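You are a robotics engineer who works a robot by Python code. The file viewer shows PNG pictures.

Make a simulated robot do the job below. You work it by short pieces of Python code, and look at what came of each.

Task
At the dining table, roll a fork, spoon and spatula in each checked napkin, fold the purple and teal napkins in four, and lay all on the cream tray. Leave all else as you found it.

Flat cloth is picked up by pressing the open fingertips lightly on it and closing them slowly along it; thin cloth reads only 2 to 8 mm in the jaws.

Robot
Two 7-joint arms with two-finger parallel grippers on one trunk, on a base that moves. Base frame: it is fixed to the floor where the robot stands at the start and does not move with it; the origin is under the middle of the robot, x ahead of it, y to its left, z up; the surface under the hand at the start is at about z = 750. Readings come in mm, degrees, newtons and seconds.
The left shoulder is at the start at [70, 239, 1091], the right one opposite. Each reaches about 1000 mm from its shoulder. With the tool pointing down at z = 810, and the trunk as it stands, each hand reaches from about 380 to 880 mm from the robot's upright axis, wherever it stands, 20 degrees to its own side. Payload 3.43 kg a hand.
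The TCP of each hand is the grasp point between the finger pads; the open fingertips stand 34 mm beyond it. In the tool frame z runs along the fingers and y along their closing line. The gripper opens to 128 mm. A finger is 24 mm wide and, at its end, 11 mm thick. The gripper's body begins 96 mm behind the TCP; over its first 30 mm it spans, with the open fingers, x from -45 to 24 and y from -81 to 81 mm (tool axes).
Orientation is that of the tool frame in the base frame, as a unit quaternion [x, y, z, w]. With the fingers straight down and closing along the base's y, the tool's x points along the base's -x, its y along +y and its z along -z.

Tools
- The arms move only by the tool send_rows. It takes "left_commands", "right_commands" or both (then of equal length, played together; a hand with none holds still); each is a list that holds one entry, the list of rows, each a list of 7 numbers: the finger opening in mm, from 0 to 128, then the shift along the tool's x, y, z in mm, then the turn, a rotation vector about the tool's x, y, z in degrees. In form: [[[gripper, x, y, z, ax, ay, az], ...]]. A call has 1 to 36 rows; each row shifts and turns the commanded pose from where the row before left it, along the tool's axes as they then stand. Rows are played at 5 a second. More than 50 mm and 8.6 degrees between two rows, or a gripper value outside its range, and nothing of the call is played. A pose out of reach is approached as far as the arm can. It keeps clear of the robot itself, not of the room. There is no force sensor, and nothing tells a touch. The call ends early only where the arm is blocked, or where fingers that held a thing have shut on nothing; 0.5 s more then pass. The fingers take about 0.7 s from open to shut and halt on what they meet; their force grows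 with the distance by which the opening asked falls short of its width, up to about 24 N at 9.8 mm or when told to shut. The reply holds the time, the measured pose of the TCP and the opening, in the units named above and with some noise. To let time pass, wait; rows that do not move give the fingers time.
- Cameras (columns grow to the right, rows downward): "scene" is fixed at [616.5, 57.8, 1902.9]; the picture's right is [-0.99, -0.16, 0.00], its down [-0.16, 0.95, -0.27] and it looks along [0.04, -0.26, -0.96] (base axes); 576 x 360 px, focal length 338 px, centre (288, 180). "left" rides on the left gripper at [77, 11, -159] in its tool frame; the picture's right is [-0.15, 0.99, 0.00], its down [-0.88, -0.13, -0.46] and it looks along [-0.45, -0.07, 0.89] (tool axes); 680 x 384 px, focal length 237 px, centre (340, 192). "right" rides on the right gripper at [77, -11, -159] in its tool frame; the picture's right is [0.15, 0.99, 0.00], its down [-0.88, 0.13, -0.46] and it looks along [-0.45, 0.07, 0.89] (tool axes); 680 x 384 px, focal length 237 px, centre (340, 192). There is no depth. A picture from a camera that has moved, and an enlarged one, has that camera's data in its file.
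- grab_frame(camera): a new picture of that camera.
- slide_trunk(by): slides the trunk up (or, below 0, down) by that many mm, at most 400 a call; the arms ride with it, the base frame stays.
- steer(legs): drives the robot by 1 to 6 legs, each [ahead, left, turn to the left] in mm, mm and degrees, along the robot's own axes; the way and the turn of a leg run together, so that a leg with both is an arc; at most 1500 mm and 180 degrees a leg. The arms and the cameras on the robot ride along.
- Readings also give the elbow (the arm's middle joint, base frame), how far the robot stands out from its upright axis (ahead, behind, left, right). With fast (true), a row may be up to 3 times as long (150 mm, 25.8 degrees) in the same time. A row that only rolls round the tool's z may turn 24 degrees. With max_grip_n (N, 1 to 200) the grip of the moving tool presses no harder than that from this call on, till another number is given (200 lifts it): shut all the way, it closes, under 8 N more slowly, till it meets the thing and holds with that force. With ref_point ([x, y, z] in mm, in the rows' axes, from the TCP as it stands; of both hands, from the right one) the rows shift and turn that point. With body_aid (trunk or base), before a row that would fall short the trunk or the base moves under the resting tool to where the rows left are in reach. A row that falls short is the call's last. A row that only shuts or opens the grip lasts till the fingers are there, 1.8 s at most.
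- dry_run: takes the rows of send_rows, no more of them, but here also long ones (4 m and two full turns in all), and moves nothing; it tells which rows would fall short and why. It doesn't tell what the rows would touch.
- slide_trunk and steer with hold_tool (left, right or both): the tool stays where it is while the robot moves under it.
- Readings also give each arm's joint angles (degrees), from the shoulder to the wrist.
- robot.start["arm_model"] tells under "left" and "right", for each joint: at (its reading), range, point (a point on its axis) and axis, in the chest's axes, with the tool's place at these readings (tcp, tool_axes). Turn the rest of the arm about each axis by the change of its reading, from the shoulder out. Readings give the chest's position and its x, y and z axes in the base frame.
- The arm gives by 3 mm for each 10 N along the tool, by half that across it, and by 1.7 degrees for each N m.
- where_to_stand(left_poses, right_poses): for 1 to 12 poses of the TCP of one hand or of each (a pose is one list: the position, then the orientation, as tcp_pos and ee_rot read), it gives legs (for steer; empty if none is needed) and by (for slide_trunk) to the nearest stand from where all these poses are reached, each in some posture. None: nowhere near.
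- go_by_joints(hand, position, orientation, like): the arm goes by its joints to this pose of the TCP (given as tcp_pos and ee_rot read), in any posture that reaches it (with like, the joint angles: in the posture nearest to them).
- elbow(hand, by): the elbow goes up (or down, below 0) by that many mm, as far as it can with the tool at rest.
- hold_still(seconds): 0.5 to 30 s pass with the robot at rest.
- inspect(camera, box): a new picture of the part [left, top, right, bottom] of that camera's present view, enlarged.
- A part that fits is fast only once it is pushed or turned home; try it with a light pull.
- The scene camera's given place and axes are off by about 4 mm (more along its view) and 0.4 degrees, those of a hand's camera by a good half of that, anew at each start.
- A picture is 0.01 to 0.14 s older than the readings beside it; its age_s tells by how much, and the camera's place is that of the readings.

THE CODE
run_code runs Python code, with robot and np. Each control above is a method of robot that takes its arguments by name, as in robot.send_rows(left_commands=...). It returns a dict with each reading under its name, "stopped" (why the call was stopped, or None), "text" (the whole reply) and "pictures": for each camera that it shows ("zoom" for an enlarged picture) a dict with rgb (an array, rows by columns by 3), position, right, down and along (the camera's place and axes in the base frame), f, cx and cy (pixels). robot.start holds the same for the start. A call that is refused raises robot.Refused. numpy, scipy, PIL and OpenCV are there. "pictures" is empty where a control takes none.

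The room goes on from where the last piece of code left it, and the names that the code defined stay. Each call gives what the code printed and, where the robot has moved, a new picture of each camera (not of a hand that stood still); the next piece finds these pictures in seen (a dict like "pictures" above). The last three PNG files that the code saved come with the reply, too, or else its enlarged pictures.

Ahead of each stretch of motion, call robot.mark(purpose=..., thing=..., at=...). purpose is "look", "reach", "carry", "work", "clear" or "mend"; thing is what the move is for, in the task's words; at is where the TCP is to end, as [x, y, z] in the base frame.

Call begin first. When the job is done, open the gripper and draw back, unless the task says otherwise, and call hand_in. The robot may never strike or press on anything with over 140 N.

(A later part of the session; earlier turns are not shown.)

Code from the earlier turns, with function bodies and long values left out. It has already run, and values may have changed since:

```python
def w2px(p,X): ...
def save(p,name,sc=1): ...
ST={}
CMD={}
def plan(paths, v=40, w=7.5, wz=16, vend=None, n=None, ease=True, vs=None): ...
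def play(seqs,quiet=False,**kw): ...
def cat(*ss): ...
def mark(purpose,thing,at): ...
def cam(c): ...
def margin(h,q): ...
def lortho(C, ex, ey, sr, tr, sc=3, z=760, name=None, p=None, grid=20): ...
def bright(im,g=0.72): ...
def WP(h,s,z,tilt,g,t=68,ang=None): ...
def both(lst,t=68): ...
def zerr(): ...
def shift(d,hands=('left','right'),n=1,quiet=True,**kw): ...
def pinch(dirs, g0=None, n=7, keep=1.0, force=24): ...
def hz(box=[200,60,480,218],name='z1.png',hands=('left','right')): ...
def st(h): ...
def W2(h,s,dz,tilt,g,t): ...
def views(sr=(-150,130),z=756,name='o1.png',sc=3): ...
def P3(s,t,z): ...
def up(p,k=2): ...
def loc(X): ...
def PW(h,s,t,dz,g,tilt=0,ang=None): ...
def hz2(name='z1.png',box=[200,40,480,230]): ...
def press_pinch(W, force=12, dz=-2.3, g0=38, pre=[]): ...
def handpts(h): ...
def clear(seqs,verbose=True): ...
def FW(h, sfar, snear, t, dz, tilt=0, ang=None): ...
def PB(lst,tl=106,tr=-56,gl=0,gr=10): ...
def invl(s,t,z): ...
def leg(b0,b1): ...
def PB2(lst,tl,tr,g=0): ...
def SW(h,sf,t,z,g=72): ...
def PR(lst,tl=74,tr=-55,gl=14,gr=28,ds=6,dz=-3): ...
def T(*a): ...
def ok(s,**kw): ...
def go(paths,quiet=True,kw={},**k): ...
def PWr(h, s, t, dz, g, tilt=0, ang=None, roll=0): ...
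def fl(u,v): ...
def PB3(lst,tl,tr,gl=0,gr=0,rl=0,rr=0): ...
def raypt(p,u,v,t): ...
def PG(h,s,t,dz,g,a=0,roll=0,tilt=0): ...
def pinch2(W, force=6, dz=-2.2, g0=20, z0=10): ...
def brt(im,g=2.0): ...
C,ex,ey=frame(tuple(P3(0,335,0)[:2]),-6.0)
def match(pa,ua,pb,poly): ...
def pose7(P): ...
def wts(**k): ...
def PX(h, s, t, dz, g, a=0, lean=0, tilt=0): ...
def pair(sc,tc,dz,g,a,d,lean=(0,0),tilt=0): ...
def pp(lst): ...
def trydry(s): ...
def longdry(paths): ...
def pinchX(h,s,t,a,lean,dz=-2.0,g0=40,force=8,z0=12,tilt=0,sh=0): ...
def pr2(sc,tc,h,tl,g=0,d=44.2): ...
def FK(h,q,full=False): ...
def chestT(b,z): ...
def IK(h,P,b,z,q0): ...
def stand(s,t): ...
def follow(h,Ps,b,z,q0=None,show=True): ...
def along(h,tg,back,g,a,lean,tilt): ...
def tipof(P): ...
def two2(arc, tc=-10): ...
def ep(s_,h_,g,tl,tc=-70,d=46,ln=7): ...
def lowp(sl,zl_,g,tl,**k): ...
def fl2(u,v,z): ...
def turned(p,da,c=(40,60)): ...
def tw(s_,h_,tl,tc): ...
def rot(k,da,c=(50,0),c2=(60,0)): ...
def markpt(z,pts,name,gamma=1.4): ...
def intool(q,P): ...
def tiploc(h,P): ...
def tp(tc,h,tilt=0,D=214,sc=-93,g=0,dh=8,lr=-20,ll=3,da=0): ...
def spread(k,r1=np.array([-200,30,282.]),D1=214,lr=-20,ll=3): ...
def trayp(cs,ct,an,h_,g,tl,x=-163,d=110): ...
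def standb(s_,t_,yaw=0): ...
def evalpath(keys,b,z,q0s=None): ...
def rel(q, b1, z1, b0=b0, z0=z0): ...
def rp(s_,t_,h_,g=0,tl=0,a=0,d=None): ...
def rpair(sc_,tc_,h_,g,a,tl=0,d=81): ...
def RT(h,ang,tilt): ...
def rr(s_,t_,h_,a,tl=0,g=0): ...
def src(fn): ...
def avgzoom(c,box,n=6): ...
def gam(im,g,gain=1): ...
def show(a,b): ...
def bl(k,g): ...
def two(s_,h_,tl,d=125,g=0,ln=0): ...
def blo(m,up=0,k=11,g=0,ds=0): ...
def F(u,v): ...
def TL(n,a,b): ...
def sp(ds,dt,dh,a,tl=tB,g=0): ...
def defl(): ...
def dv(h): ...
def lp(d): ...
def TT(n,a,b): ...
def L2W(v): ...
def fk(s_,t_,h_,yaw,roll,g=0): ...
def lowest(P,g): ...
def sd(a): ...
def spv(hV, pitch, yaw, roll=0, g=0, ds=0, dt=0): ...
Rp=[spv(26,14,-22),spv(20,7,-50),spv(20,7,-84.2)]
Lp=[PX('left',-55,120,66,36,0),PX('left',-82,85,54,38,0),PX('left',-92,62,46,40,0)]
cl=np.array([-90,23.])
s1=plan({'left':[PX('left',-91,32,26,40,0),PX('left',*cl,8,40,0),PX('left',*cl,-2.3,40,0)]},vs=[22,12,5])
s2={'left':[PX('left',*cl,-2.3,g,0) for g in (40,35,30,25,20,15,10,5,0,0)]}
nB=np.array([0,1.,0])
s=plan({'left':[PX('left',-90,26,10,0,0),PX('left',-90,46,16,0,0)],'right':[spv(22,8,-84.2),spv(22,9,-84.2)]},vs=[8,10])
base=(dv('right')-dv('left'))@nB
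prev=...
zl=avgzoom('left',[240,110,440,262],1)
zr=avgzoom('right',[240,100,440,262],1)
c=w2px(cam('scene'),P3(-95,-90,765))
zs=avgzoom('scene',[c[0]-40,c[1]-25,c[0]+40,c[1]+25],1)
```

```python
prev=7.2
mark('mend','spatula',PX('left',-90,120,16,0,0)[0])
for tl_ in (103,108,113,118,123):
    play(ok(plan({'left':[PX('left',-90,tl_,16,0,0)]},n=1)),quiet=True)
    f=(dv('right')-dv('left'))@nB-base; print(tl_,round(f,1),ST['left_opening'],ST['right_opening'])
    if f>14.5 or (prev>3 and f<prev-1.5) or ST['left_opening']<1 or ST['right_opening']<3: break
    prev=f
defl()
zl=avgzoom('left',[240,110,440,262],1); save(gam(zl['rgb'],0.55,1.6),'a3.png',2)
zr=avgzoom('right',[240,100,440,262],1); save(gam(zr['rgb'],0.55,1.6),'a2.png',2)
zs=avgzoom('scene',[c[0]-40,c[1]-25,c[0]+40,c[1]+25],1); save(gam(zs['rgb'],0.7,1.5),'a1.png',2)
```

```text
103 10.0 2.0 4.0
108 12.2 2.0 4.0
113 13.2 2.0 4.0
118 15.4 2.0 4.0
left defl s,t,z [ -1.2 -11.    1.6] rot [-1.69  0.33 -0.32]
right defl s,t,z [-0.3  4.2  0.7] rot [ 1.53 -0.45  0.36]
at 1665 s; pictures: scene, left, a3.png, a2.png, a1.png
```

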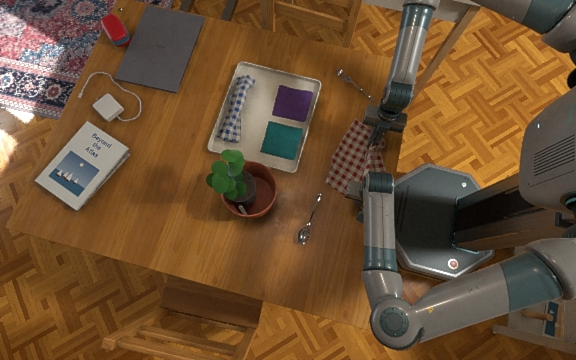

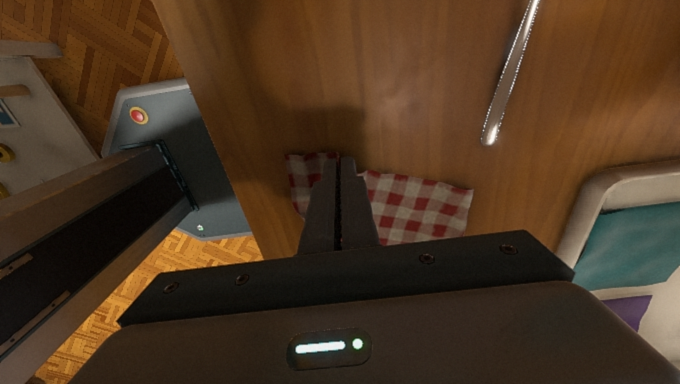

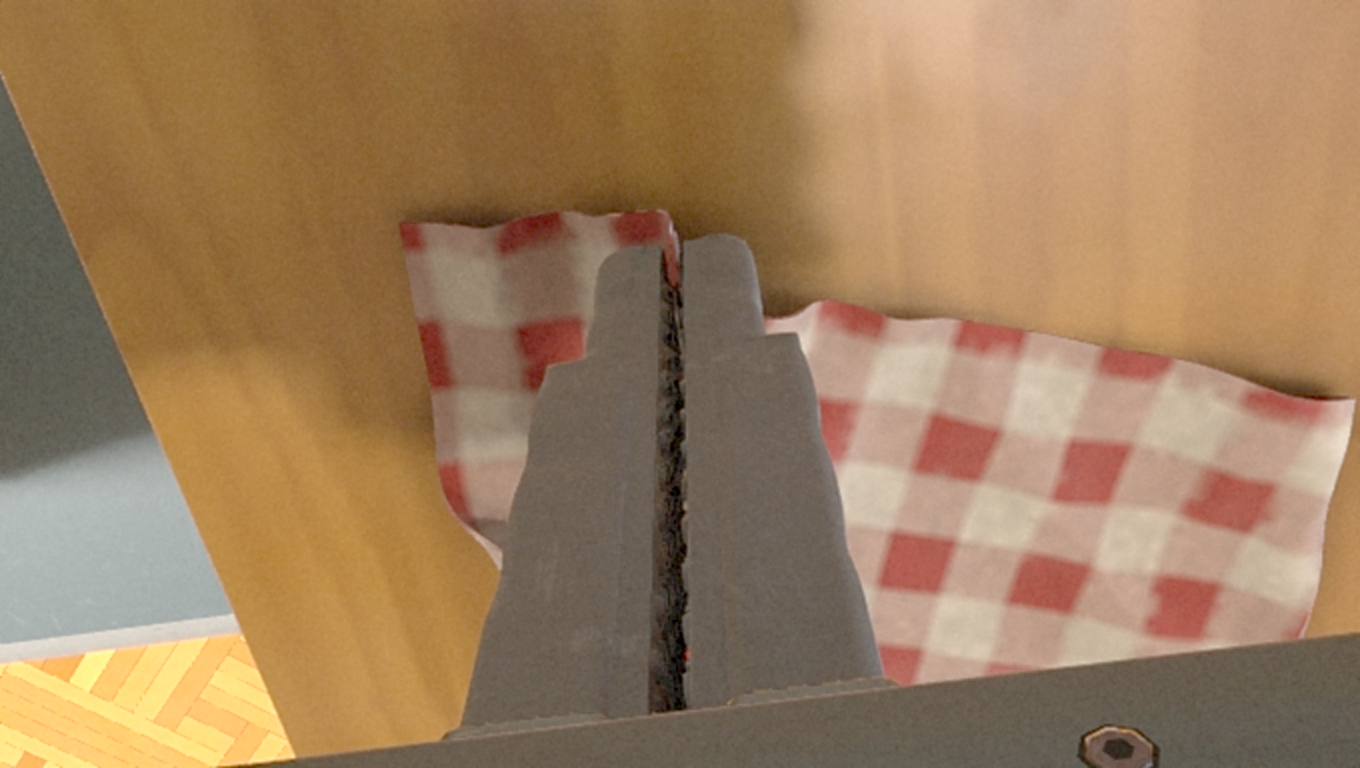

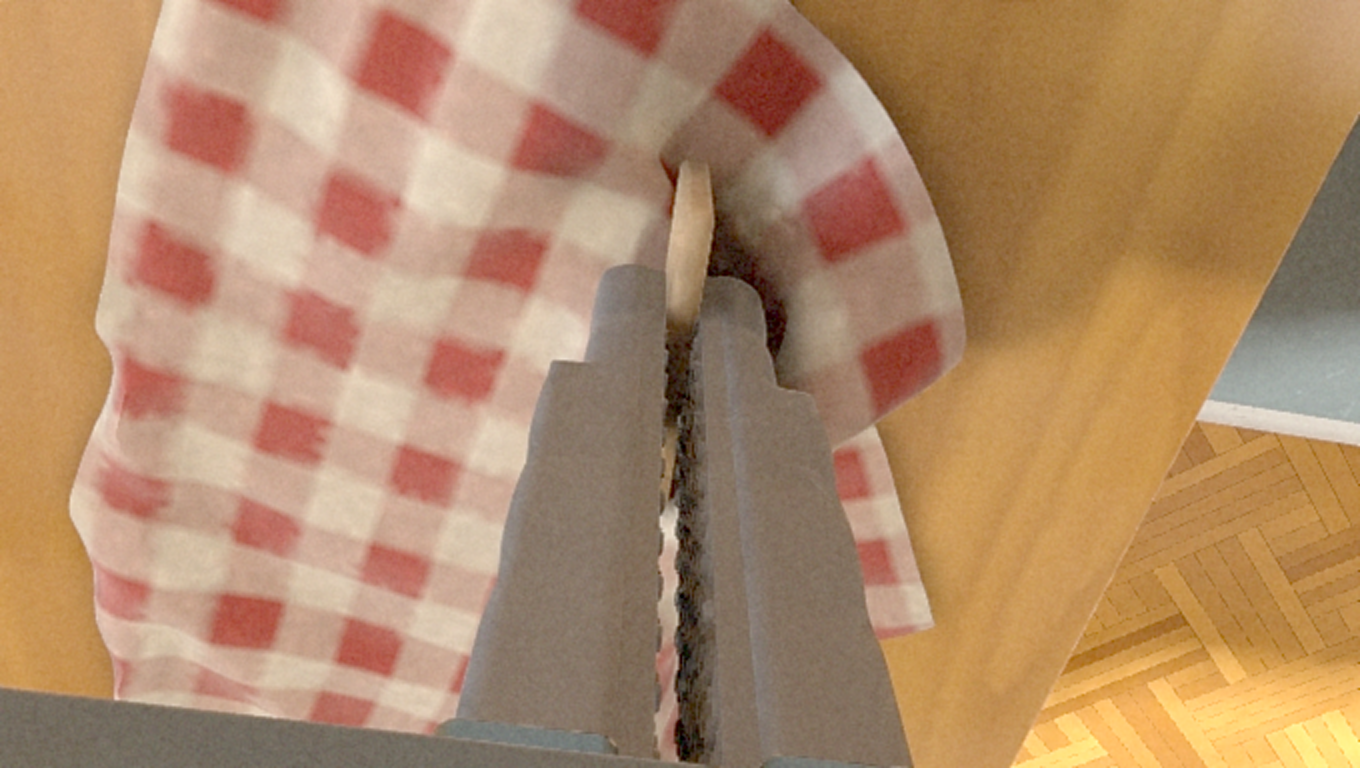

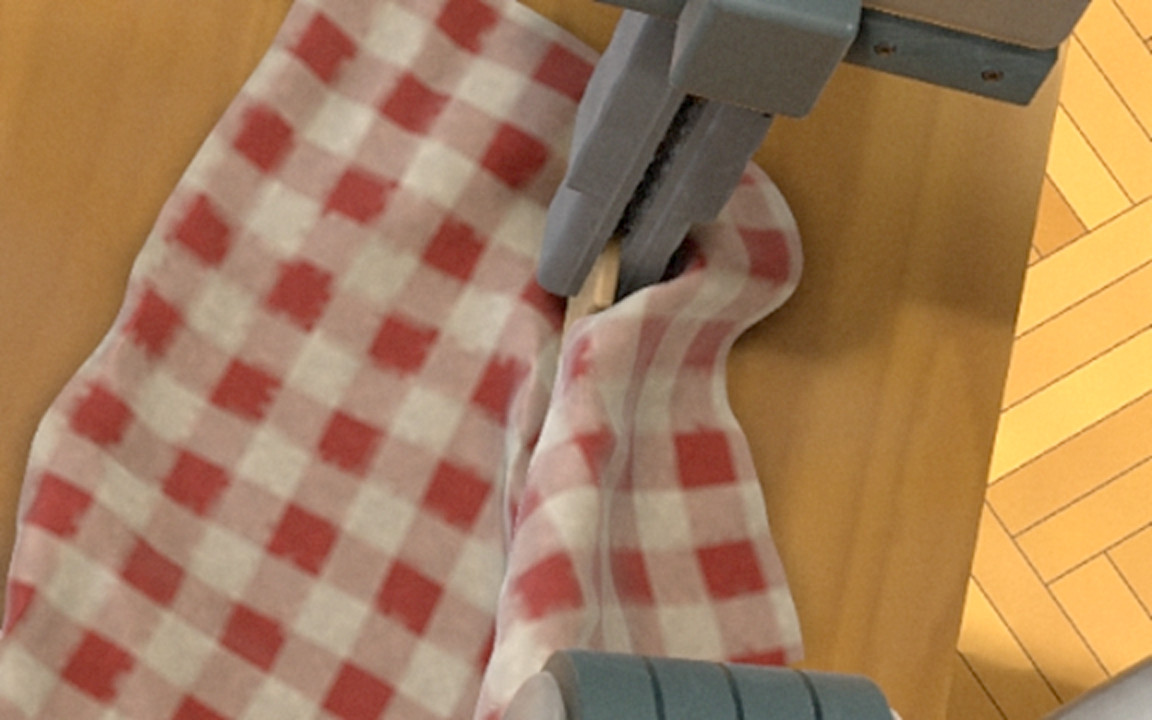

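```python
mark('mend','spatula',spv(22,9,-84.2)[0])
for ro in (28,-28):
    s=plan({'right':[spv(23,9,-84.2,ro)]},w=7); ok(s); play(s,quiet=True)
    f=(dv('right')-dv('left'))@nB-base; print(ro,round(f,1),ST['left_opening'],ST['right_opening'])
    if f<9: break
defl()
zr=avgzoom('right',[240,100,440,262],1); save(gam(zr['rgb'],0.55,1.6),'a2.png',2)
zs=avgzoom('scene',[c[0]-24,c[1]-15,c[0]+24,c[1]+15],1); save(gam(zs['rgb'],0.7,1.5),'a1.png',2)
```

```text
28 14.3 2.0 4.0
-28 14.7 2.0 4.0
left defl s,t,z [-1.5 -9.7  1.2] rot [-1.69  0.33 -0.32]
right defl s,t,z [0.  4.8 0.8] rot [ 1.33 -0.39 -0.5 ]
at 1669 s; pictures: scene, right, a2.png, a1.png
```

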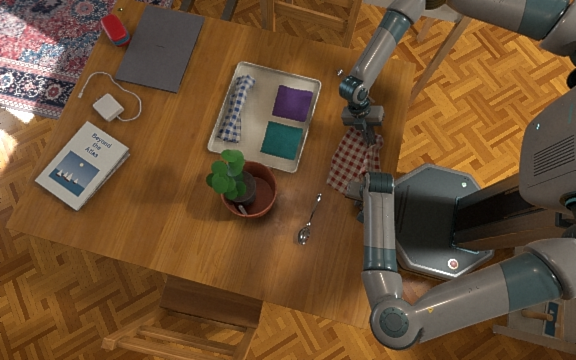

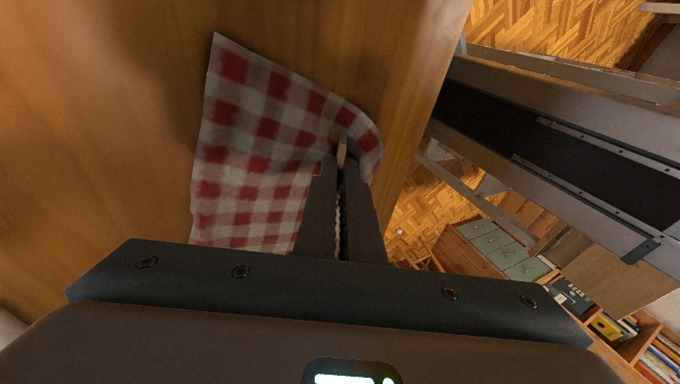

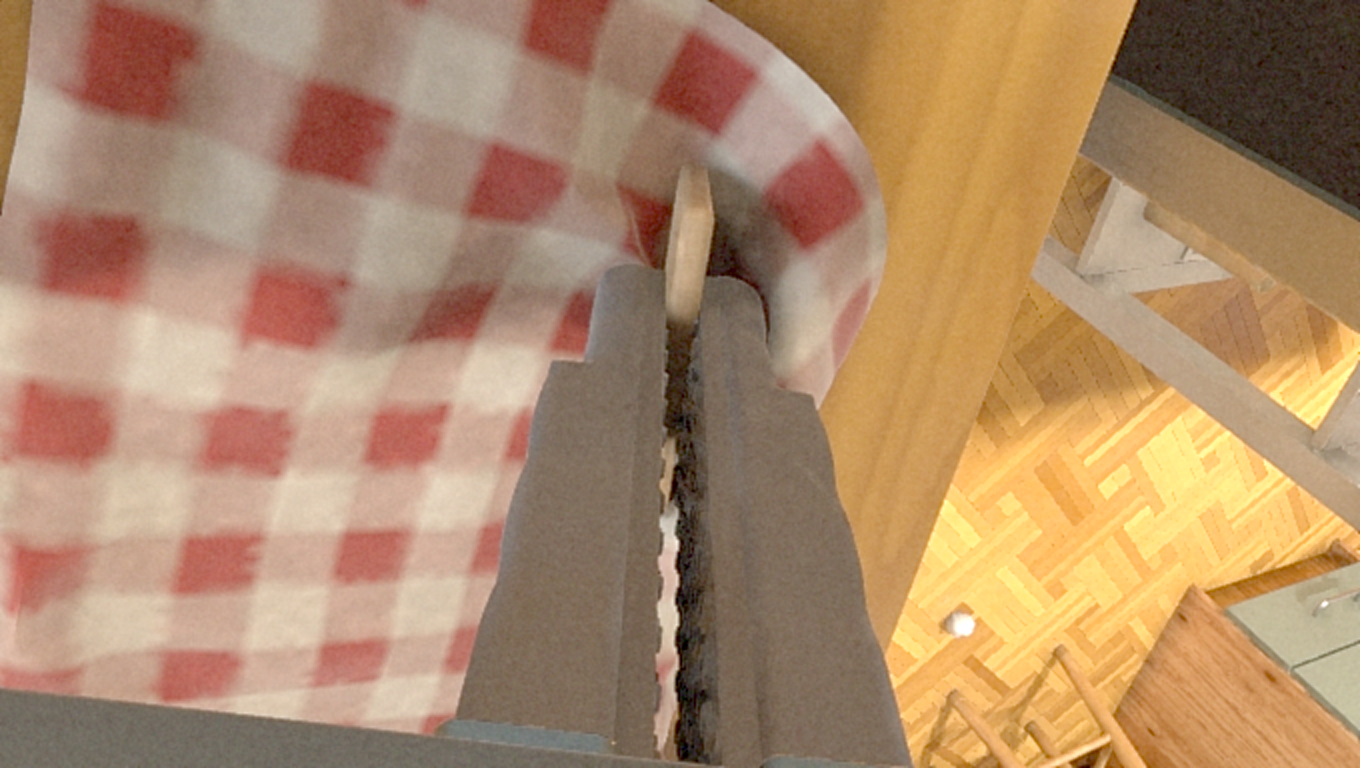

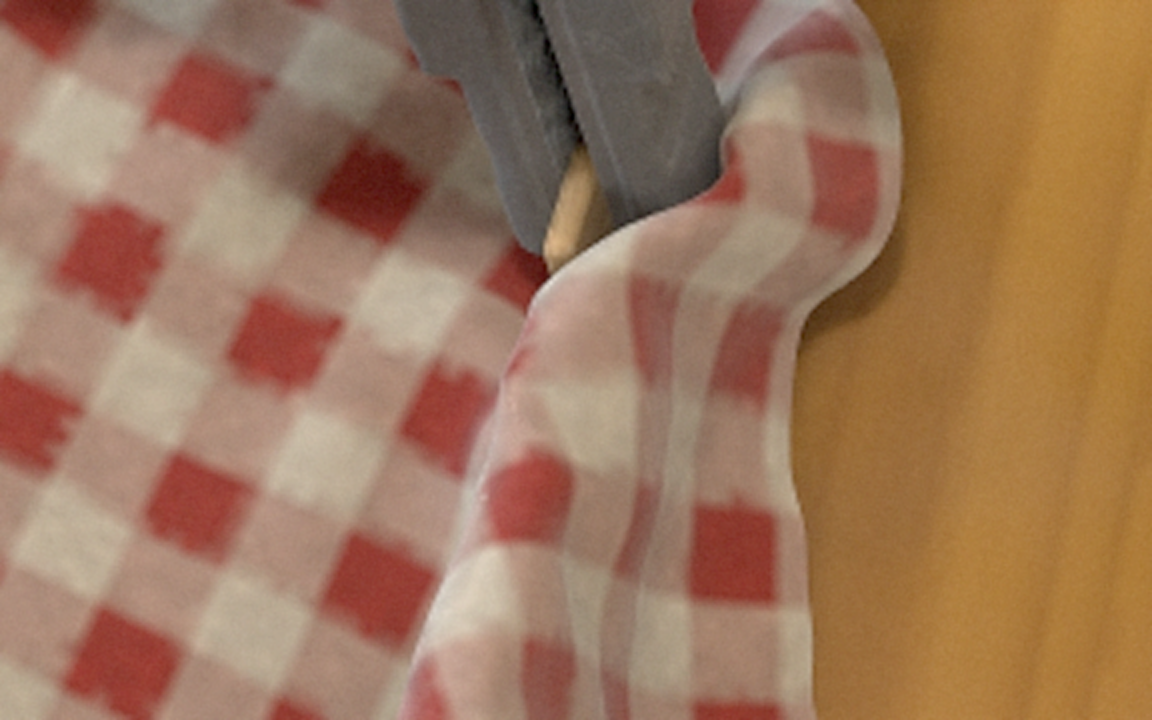

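```python
mark('mend','spatula',spv(24,9,0)[0])
s=plan({'left':[PX('left',-90,95,16,0,0)],'right':[spv(24,9,-84.2,0)]},v=6,w=6); ok(s); play(s,quiet=True)
f=(dv('right')-dv('left'))@nB-base; print('start',round(f,1))
for yw in (-55,-28,-2):
    s=plan({'right':[spv(24,9,yw,0)]},w=5,wz=6); ok(s); play(s,quiet=True)
    f0=f; f=(dv('right')-dv('left'))@nB-base; print(yw,round(f,1),ST['left_opening'],ST['right_opening'])
    if ST['right_opening']>6.5 or f>11: break
defl()
zr=avgzoom('right',[240,100,440,262],1); save(gam(zr['rgb'],0.55,1.6),'a2.png',2)
zs=avgzoom('scene',[c[0]-40,c[1]-25,c[0]+40,c[1]+25],1); save(gam(zs['rgb'],0.7,1.5),'a1.png',2)
```

```text
start 2.4
-55 -1.6 2.0 4.0
-28 -1.5 2.0 4.0
-2 -1.1 2.0 4.0
left defl s,t,z [-0.6 -0.5  0. ] rot [ 0.17  0.15 -0.  ]
right defl s,t,z [ 0.2 -1.9 -0.7] rot [-0.06 -0.1  -0.02]
at 1677 s; pictures: scene, right, left, a2.png, a1.png
```

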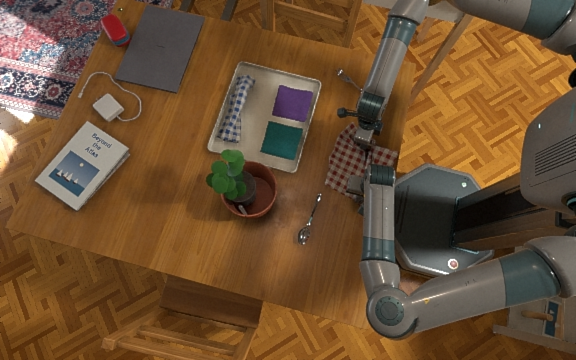

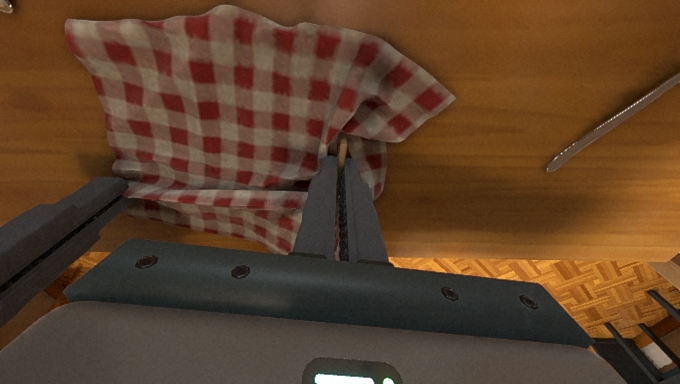

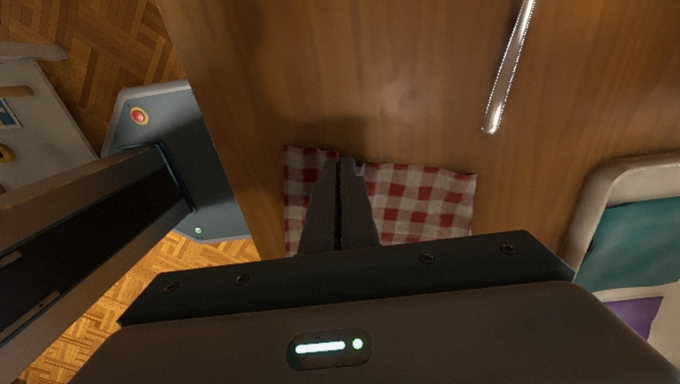

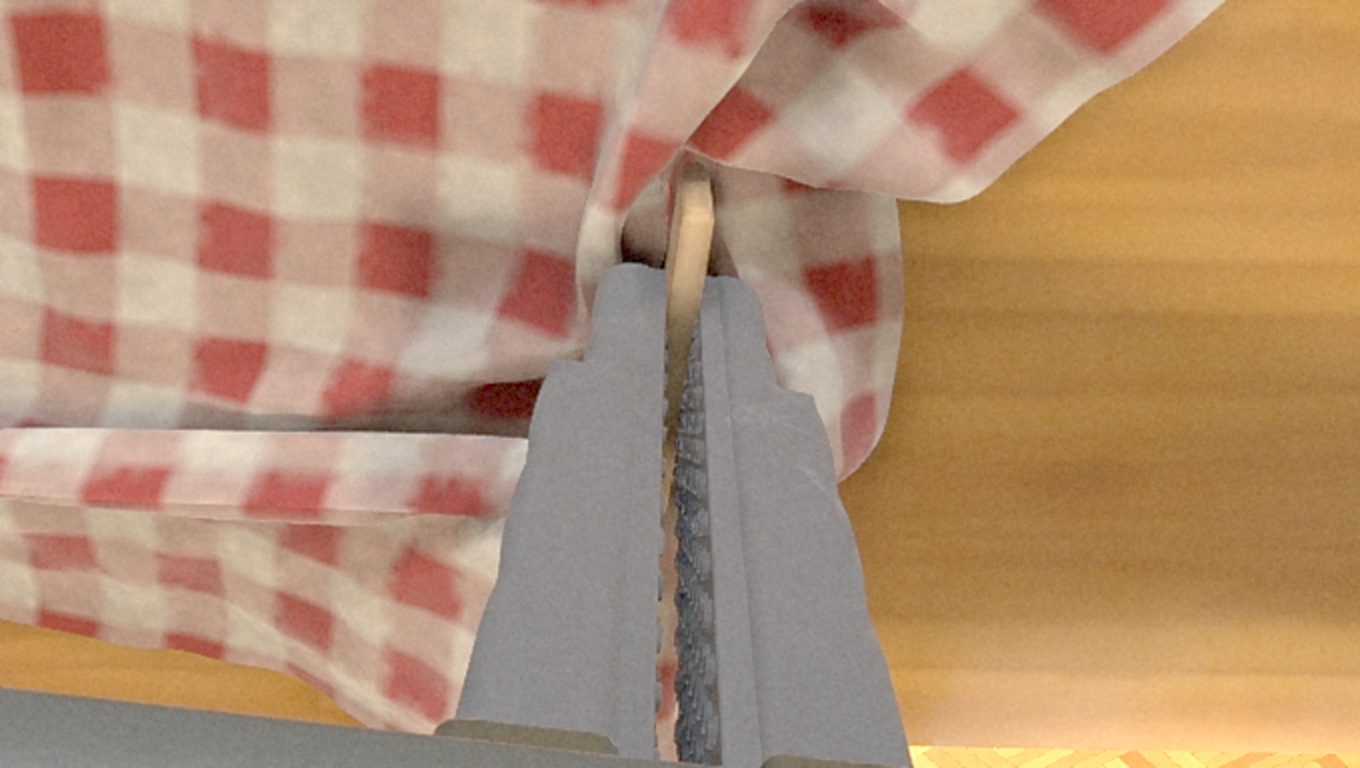

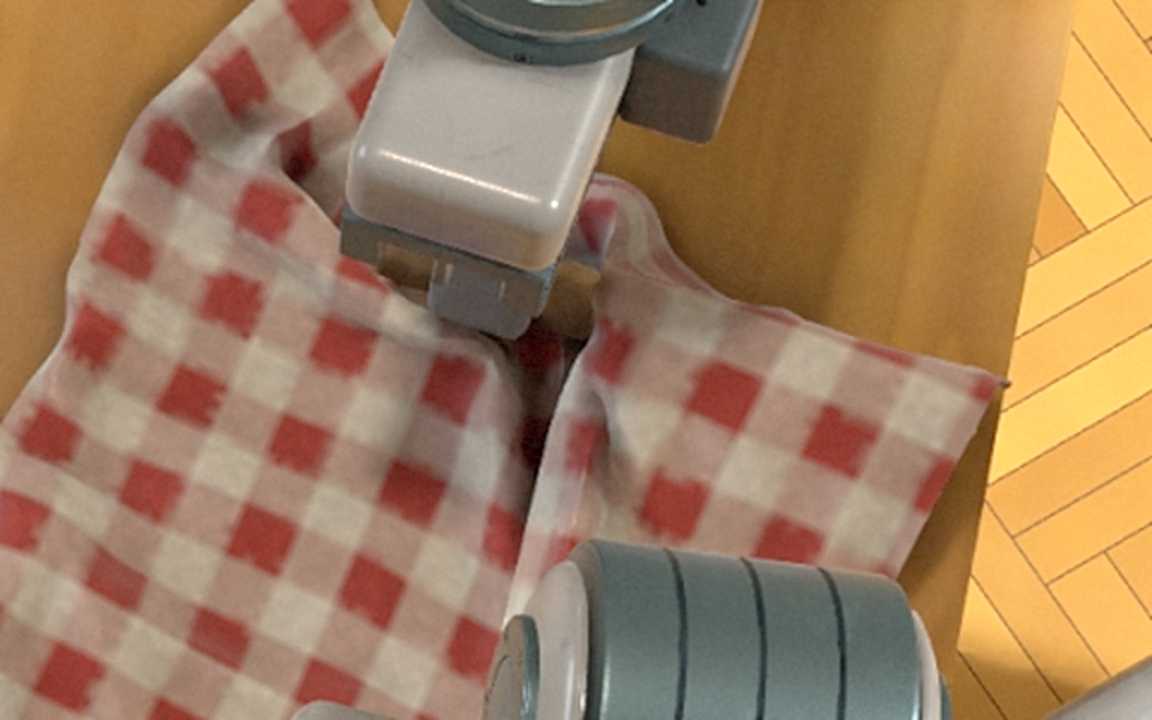

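```python
for k in ['left','right']:
    print(k, CMD[k])
print({k:ST[k] for k in ST if k not in ('pictures','text')})
ps=robot.grab_frame(camera='scene')['pictures']['scene']
pl=robot.grab_frame(camera='left')['pictures']['left']
pr=robot.grab_frame(camera='right')['pictures']['right']
save(pl['rgb'],'l.png',2); save(pr['rgb'],'r.png',2); save(ps['rgb'],'s.png',2)
```

```text
left [array([ 416.64932555, -226.55897951,  801.5       ]), Rotation.from_matrix(array([[ 0.10452846,  0.9945219 ,  0.        ],
                            [ 0.9945219 , -0.10452846,  0.        ],
                            [ 0.        ,  0.        , -1.        ]])), 0.0]
right [array([ 424.14926098, -428.32303554,  800.02497455]), Rotation.from_matrix(array([[ 9.59178005e-01, -2.38533458e-01, -1.51918872e-01],
                            [-2.35596715e-01, -9.71134280e-01,  3.73148538e-02],
                            [-1.56434465e-01, -2.77555756e-17, -9.87688341e-01]])), 0.0]
{'stopped': None, 'time': 1676.5, 'left_tcp_pos': [416.0, -227.0, 801.5], 'left_ee_rot': [0.743, 0.669, 0.0, -0.002], 'left_opening': 2.0, 'left_joint angles': [70.6, 37.7, -97.8, 116.9, 67.0, -80.1, -7.7], 'left_elbow': [372.0, 100.0, 1111.0], 'right_tcp_pos': [424.2, -430.2, 799.3], 'right_ee_rot': [0.99, -0.12, -0.077, -0.009], 'right_opening': 4.0, 'right_joint angles': [89.6, 16.3, -122.0, 99.5, 93.8, -58.4, -92.4], 'right_elbow': [369.0, -713.0, 1214.0], 'trunk travel left (down, up)': [-711.0, 229.0], 'robot x, y, heading': [-81.2, -329.1, -6.0], 'stands out': [640.0, 300.0, 550.0, 410.0], 'chest position': [-76.8, -330.1, 1234.2], 'chest axes': [[0.9946, -0.1039, -0.0044], [0.1039, 0.9946, -0.0006], [0.0044, 0.0001, 1.0]], 'arm_model': {'left': {'at': [100.07, 4.52, -86.89, 71.72, 98.21, -96.69, 67.76], 'range': [[-66.0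, 170.0], [-23.0, 147.0], [-147.0, 147.0], [2.0, 144.0], [-164.0, 164.0], [-115.0, 115.0], [-172.0, 172.0]], 'point': [[66.3, 165.6, 0.2], [66.3, 241.7, 0.1], [192.4, 251.9, 22.9], [488.7, 243.1, 78.4], [558.5, 156.6, 96.3], [643.6, -54.0, 124.2], [644.0, -54.2, 69.2]], 'axis': [[0.0, -1.0, 0.0021], [-0.1783, 0.002, 0.984], [-0.9809, -0.0791, -0.1776], [0.1822, -0.0561, -0.9817], [-0.372, 0.9202, -0.1217], [-0.9269, -0.3753, -0.0051], [-0.0067, 0.0029, 1.0]], 'slides': [False, False, False, False, False, False, False], 'tcp': [645.2, -54.7, -111.8], 'tool_axes': [[-1.0, 0.0035, -0.0067], [0.0035, 1.0, -0.0029], [0.0067, -0.0029, -1.0]]}, 'right': {'at': [10.54, 113.1, -6.95, 129.26, 110.78, -79.12, 33.83], 'range': [[-66.0, 170.0], [-23.0, 147.0], [-147.0, 147.0], [2.0, 144.0], [-164.0, 164.0], [-115.0, 115.0], [-172.0, 172.0]], 'point': [[66.3, -161.0, 0.9], [66.3, -237.2, 1.1], [56.9, -355.3, 50.9], [67.5, -632.4, 169.5], [174.3, -597.9, 160.7], [361.4, -473.2, 118.1], [361.4, -473.1, 63.1]], 'axis': [[0.0, -1.0, 0.0021], [-0.9825, -0.0004, -0.1862], [-0.0731, -0.919, 0.3873], [-0.0512, 0.3913, 0.9188], [0.8174, 0.545, -0.1865], [0.5546, -0.8321, -0.0008], [0.0015, 0.0019, -1.0]], 'slides': [False, False, False, False, False, False, False], 'tcp': [361.7, -472.8, -117.9], 'tool_axes': [[-1.0, 0.0026, -0.0015], [0.0026, 1.0, 0.0019], [0.0015, 0.0019, -1.0]]}}, "left joints allow a turn about the tool's z of": [170.0, -200.0], "right joints allow a turn about the tool's z of": [270.0, -70.0], 'stopped in row 7 (left hand)': 'the held thing left the tool; the commanded pose is now the measured one', 'right hand out of reach, approached as far as the arm can': 'row 7 (row 7: the arm is stretched; short by 14.0 mm and 6.0 degrees)', 'stopped in row 9 (left hand)': 'the held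 thing left the tool; the commanded pose is now the measured one', 'stopped in row 14 (left hand)': 'the held thing left the tool; the commanded pose is now the measured one'}
at 1677 s; pictures: l.png, r.png, s.png
```

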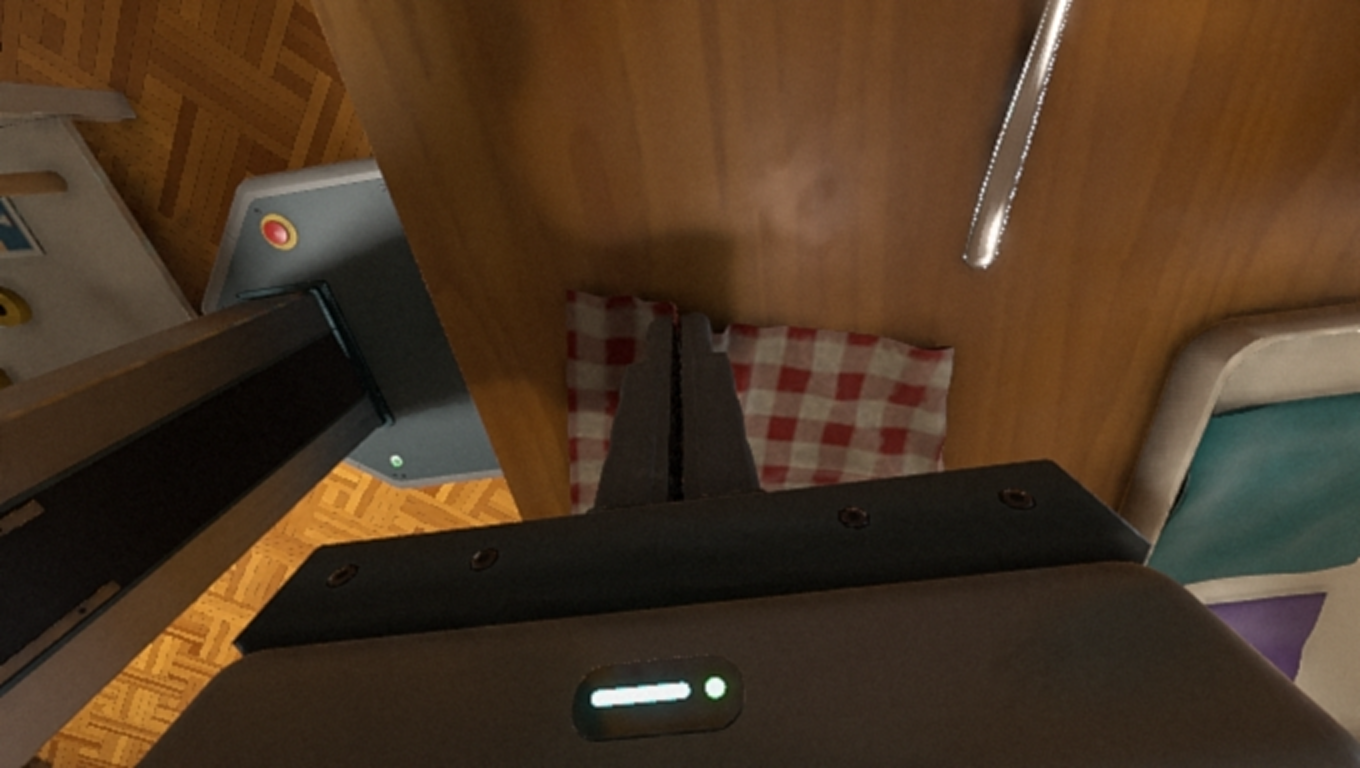

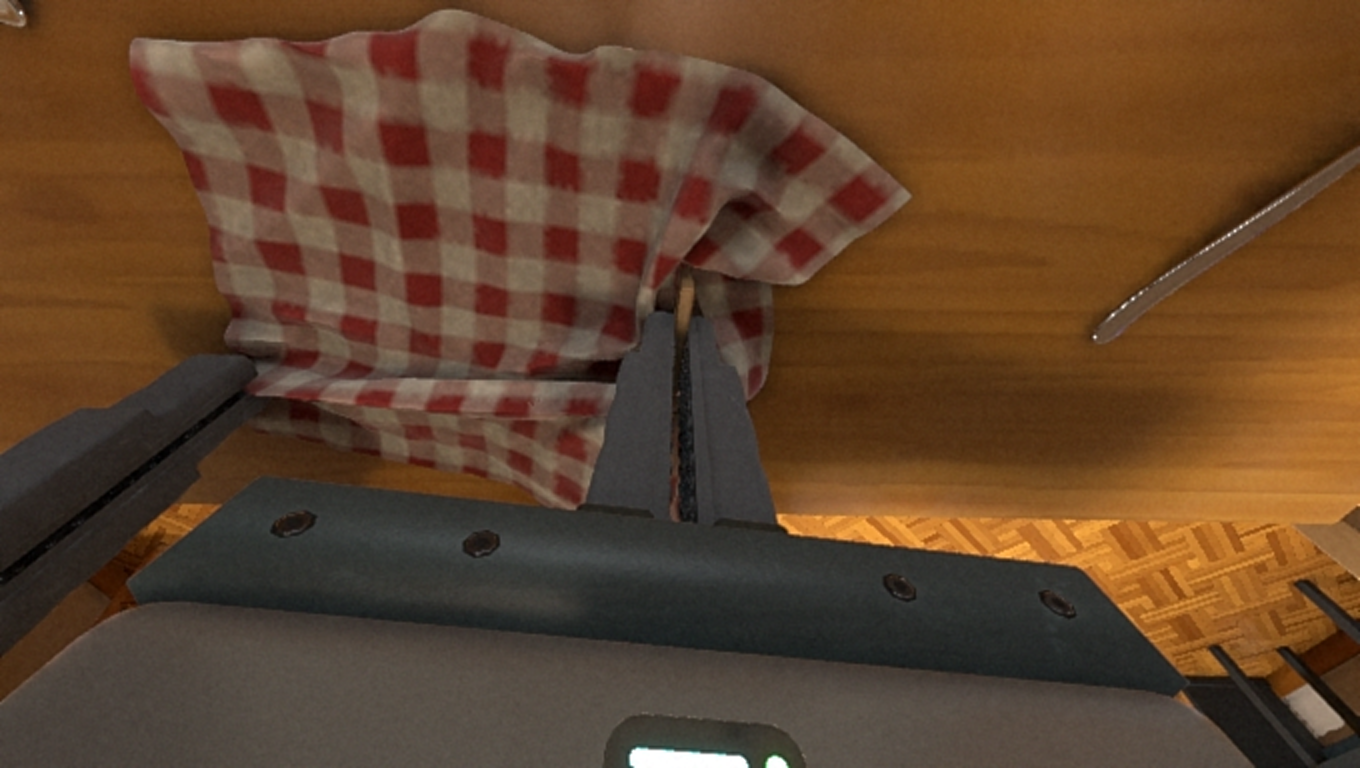

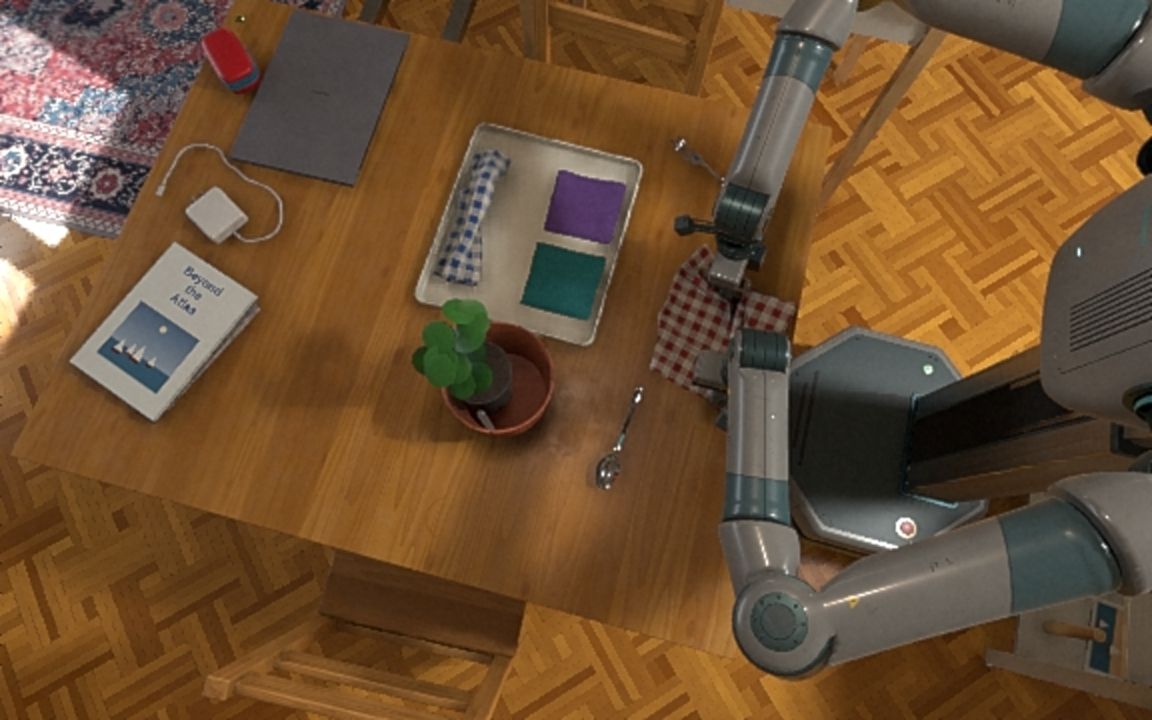

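```python
prev=-1
mark('mend','spatula',PX('left',-90,119,16,0,0)[0])
for tl_ in (102,108,113,118,123,128):
    play(ok(plan({'left':[PX('left',-90,tl_,16,0,0)]},n=1)),quiet=True)
    f=(dv('right')-dv('left'))@nB-base; print(tl_,round(f,1),ST['left_opening'],ST['right_opening'])
    if f>10 or (prev>3 and f<prev-1.5) or ST['left_opening']<1 or ST['right_opening']<3 or ST['right_opening']>6: break
    prev=f
defl()
zl=avgzoom('left',[240,110,440,262],1); save(gam(zl['rgb'],0.55,1.6),'a3.png',2)
zr=avgzoom('right',[240,100,440,262],1); save(gam(zr['rgb'],0.55,1.6),'a2.png',2)
c=w2px(cam('scene'),P3(-95,-90,765))
zs=avgzoom('scene',[c[0]-40,c[1]-25,c[0]+40,c[1]+25],1); save(gam(zs['rgb'],0.7,1.5),'a1.png',2)
```

```text
102 -0.7 2.0 4.0
108 -0.3 2.0 4.0
113 -1.0 2.0 4.0
118 -0.4 2.0 4.0
123 -0.7 2.0 4.0
128 -0.3 2.0 4.0
left defl s,t,z [-0.8 -1.3  0. ] rot [ 0.01  0.16 -0.  ]
right defl s,t,z [-0.1 -1.9 -0.5] rot [-0.07 -0.1  -0.13]
at 1683 s; pictures: scene, left, a3.png, a2.png, a1.png
```

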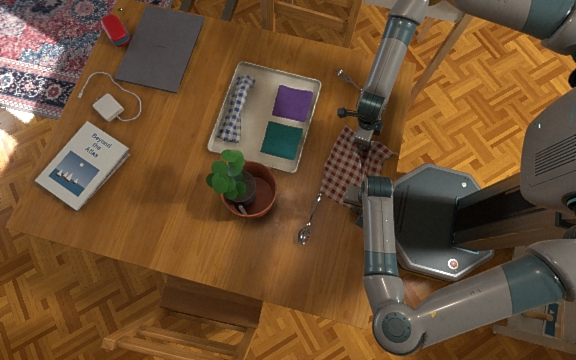

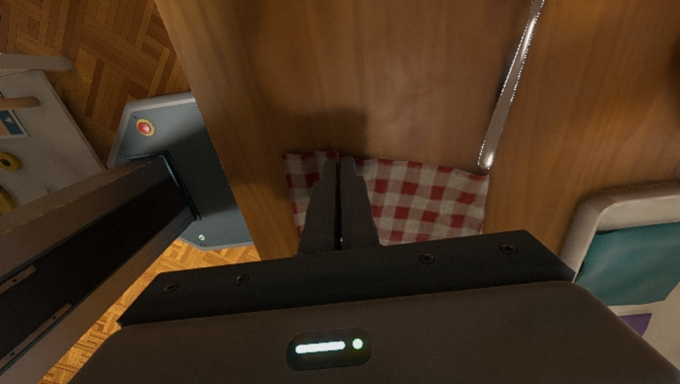

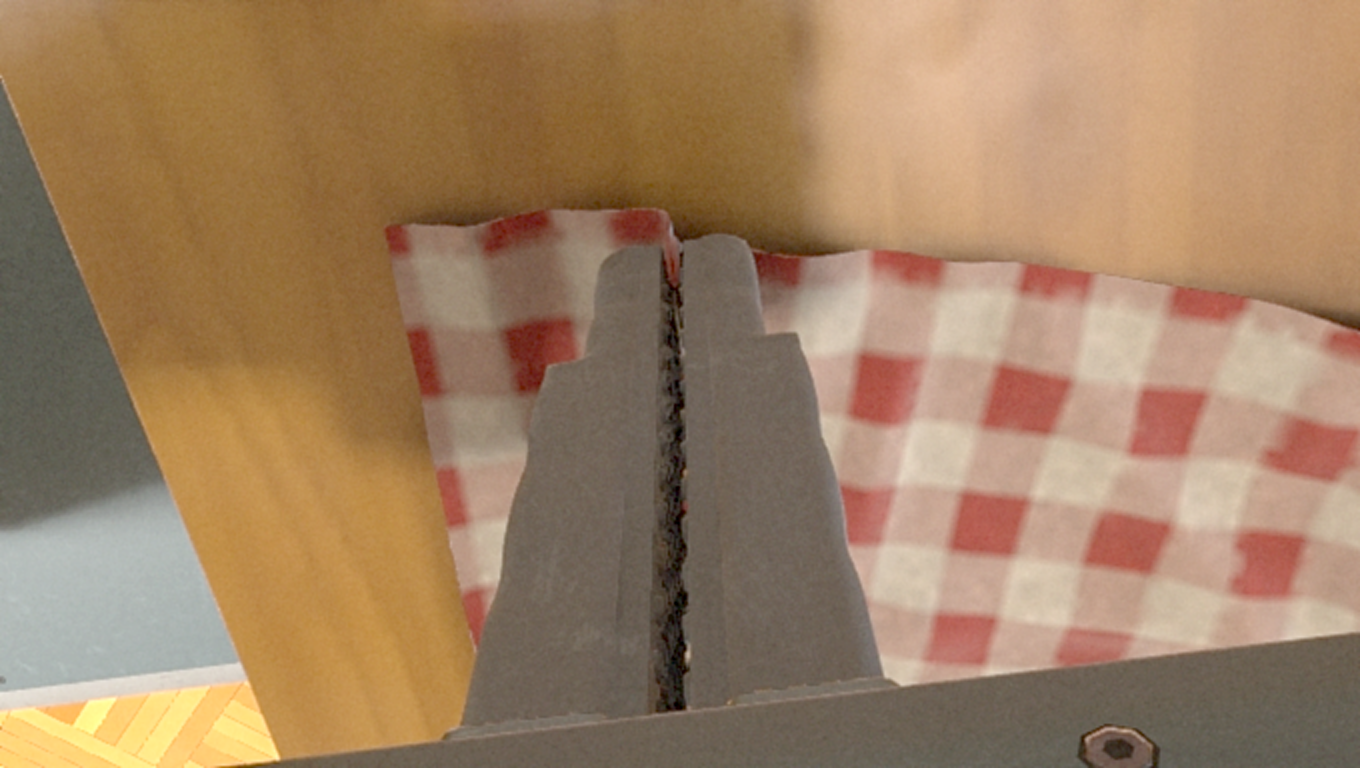

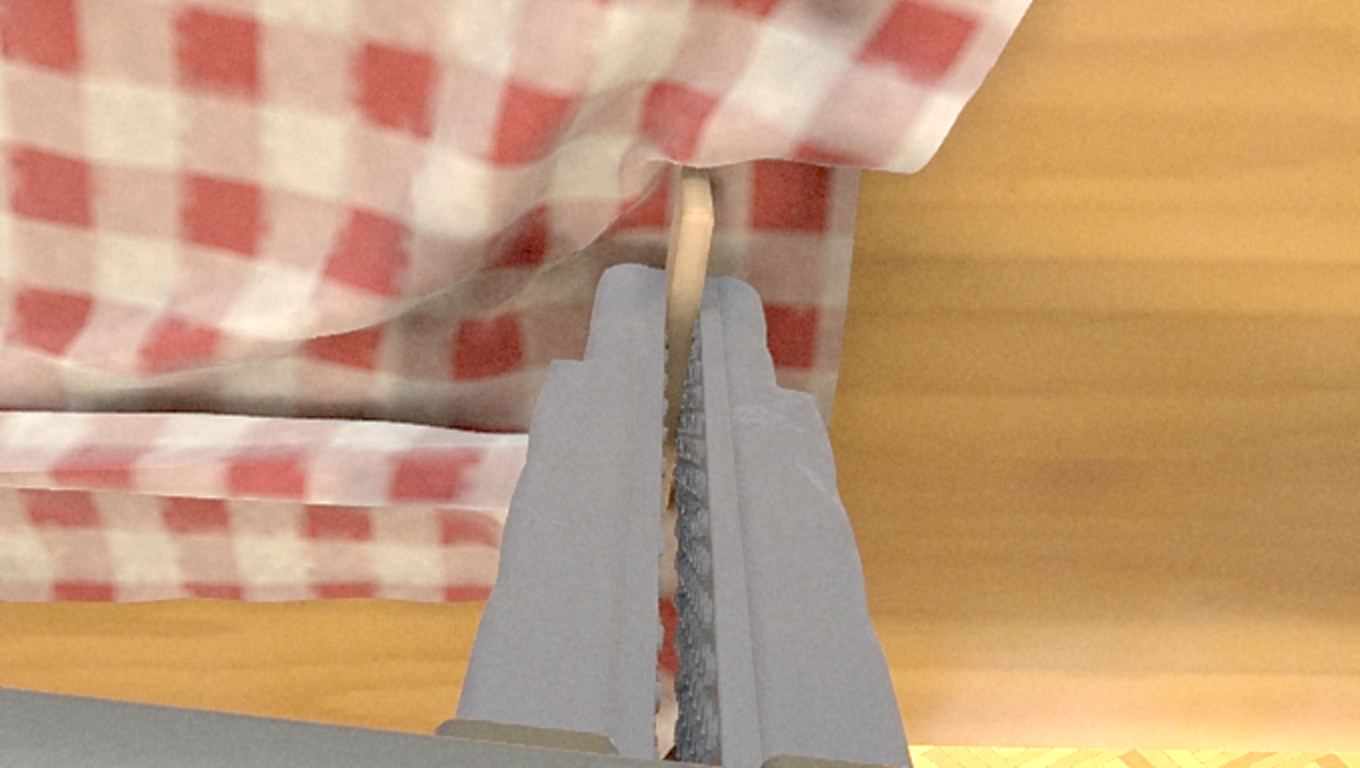

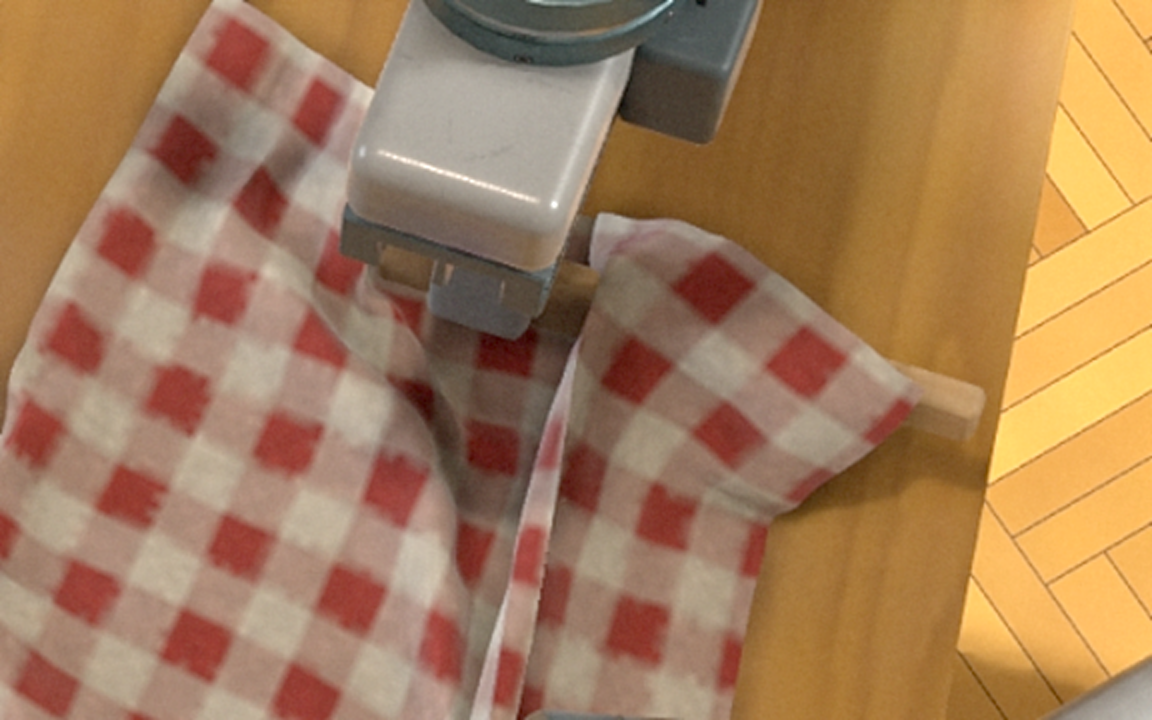

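```python
prev=-1
mark('mend','spatula',spv(24,9,-2,0,0,0,-60)[0])
print(spv(24,9,-2,0,0,0,0)[0], CMD['right'][0], spv(24,9,-2,0,0,0,-10)[0])
for dt_ in (-10,-20,-30,-40,-50):
    play(ok(plan({'right':[spv(24,9,-2,0,0,0,dt_)]},n=1)),quiet=True)
    f=(dv('right')-dv('left'))@nB-base; print(dt_,round(f,1),ST['left_opening'],ST['right_opening'])
    if f>5 or ST['left_opening']<1 or ST['right_opening']<3 or ST['right_opening']>6: break
    prev=f
defl()
zr=avgzoom('right',[200,60,480,262],1); save(gam(zr['rgb'],0.55,1.6),'a2.png',2)
c=w2px(cam('scene'),P3(-95,-110,765))
zs=avgzoom('scene',[c[0]-40,c[1]-25,c[0]+40,c[1]+25],1); save(gam(zs['rgb'],0.7,1.5),'a1.png',2)
```

```text
[ 424.14926098 -428.32303554  800.02497455] [ 424.14926098 -428.32303554  800.02497455] [ 423.10397634 -438.26825449  800.02497455]
-10 0.1 2.0 4.0
-20 -0.5 2.0 4.0
-30 2.5 2.0 4.0
-40 0.5 2.0 4.0
-50 3.7 2.0 4.0
left defl s,t,z [-0.8 -3.7  0.4] rot [-0.4   0.1  -0.16]
right defl s,t,z [-0.4 -0.2 -0.1] rot [ 0.46 -0.27 -0.42]
at 1687 s; pictures: scene, right, a2.png, a1.png
```

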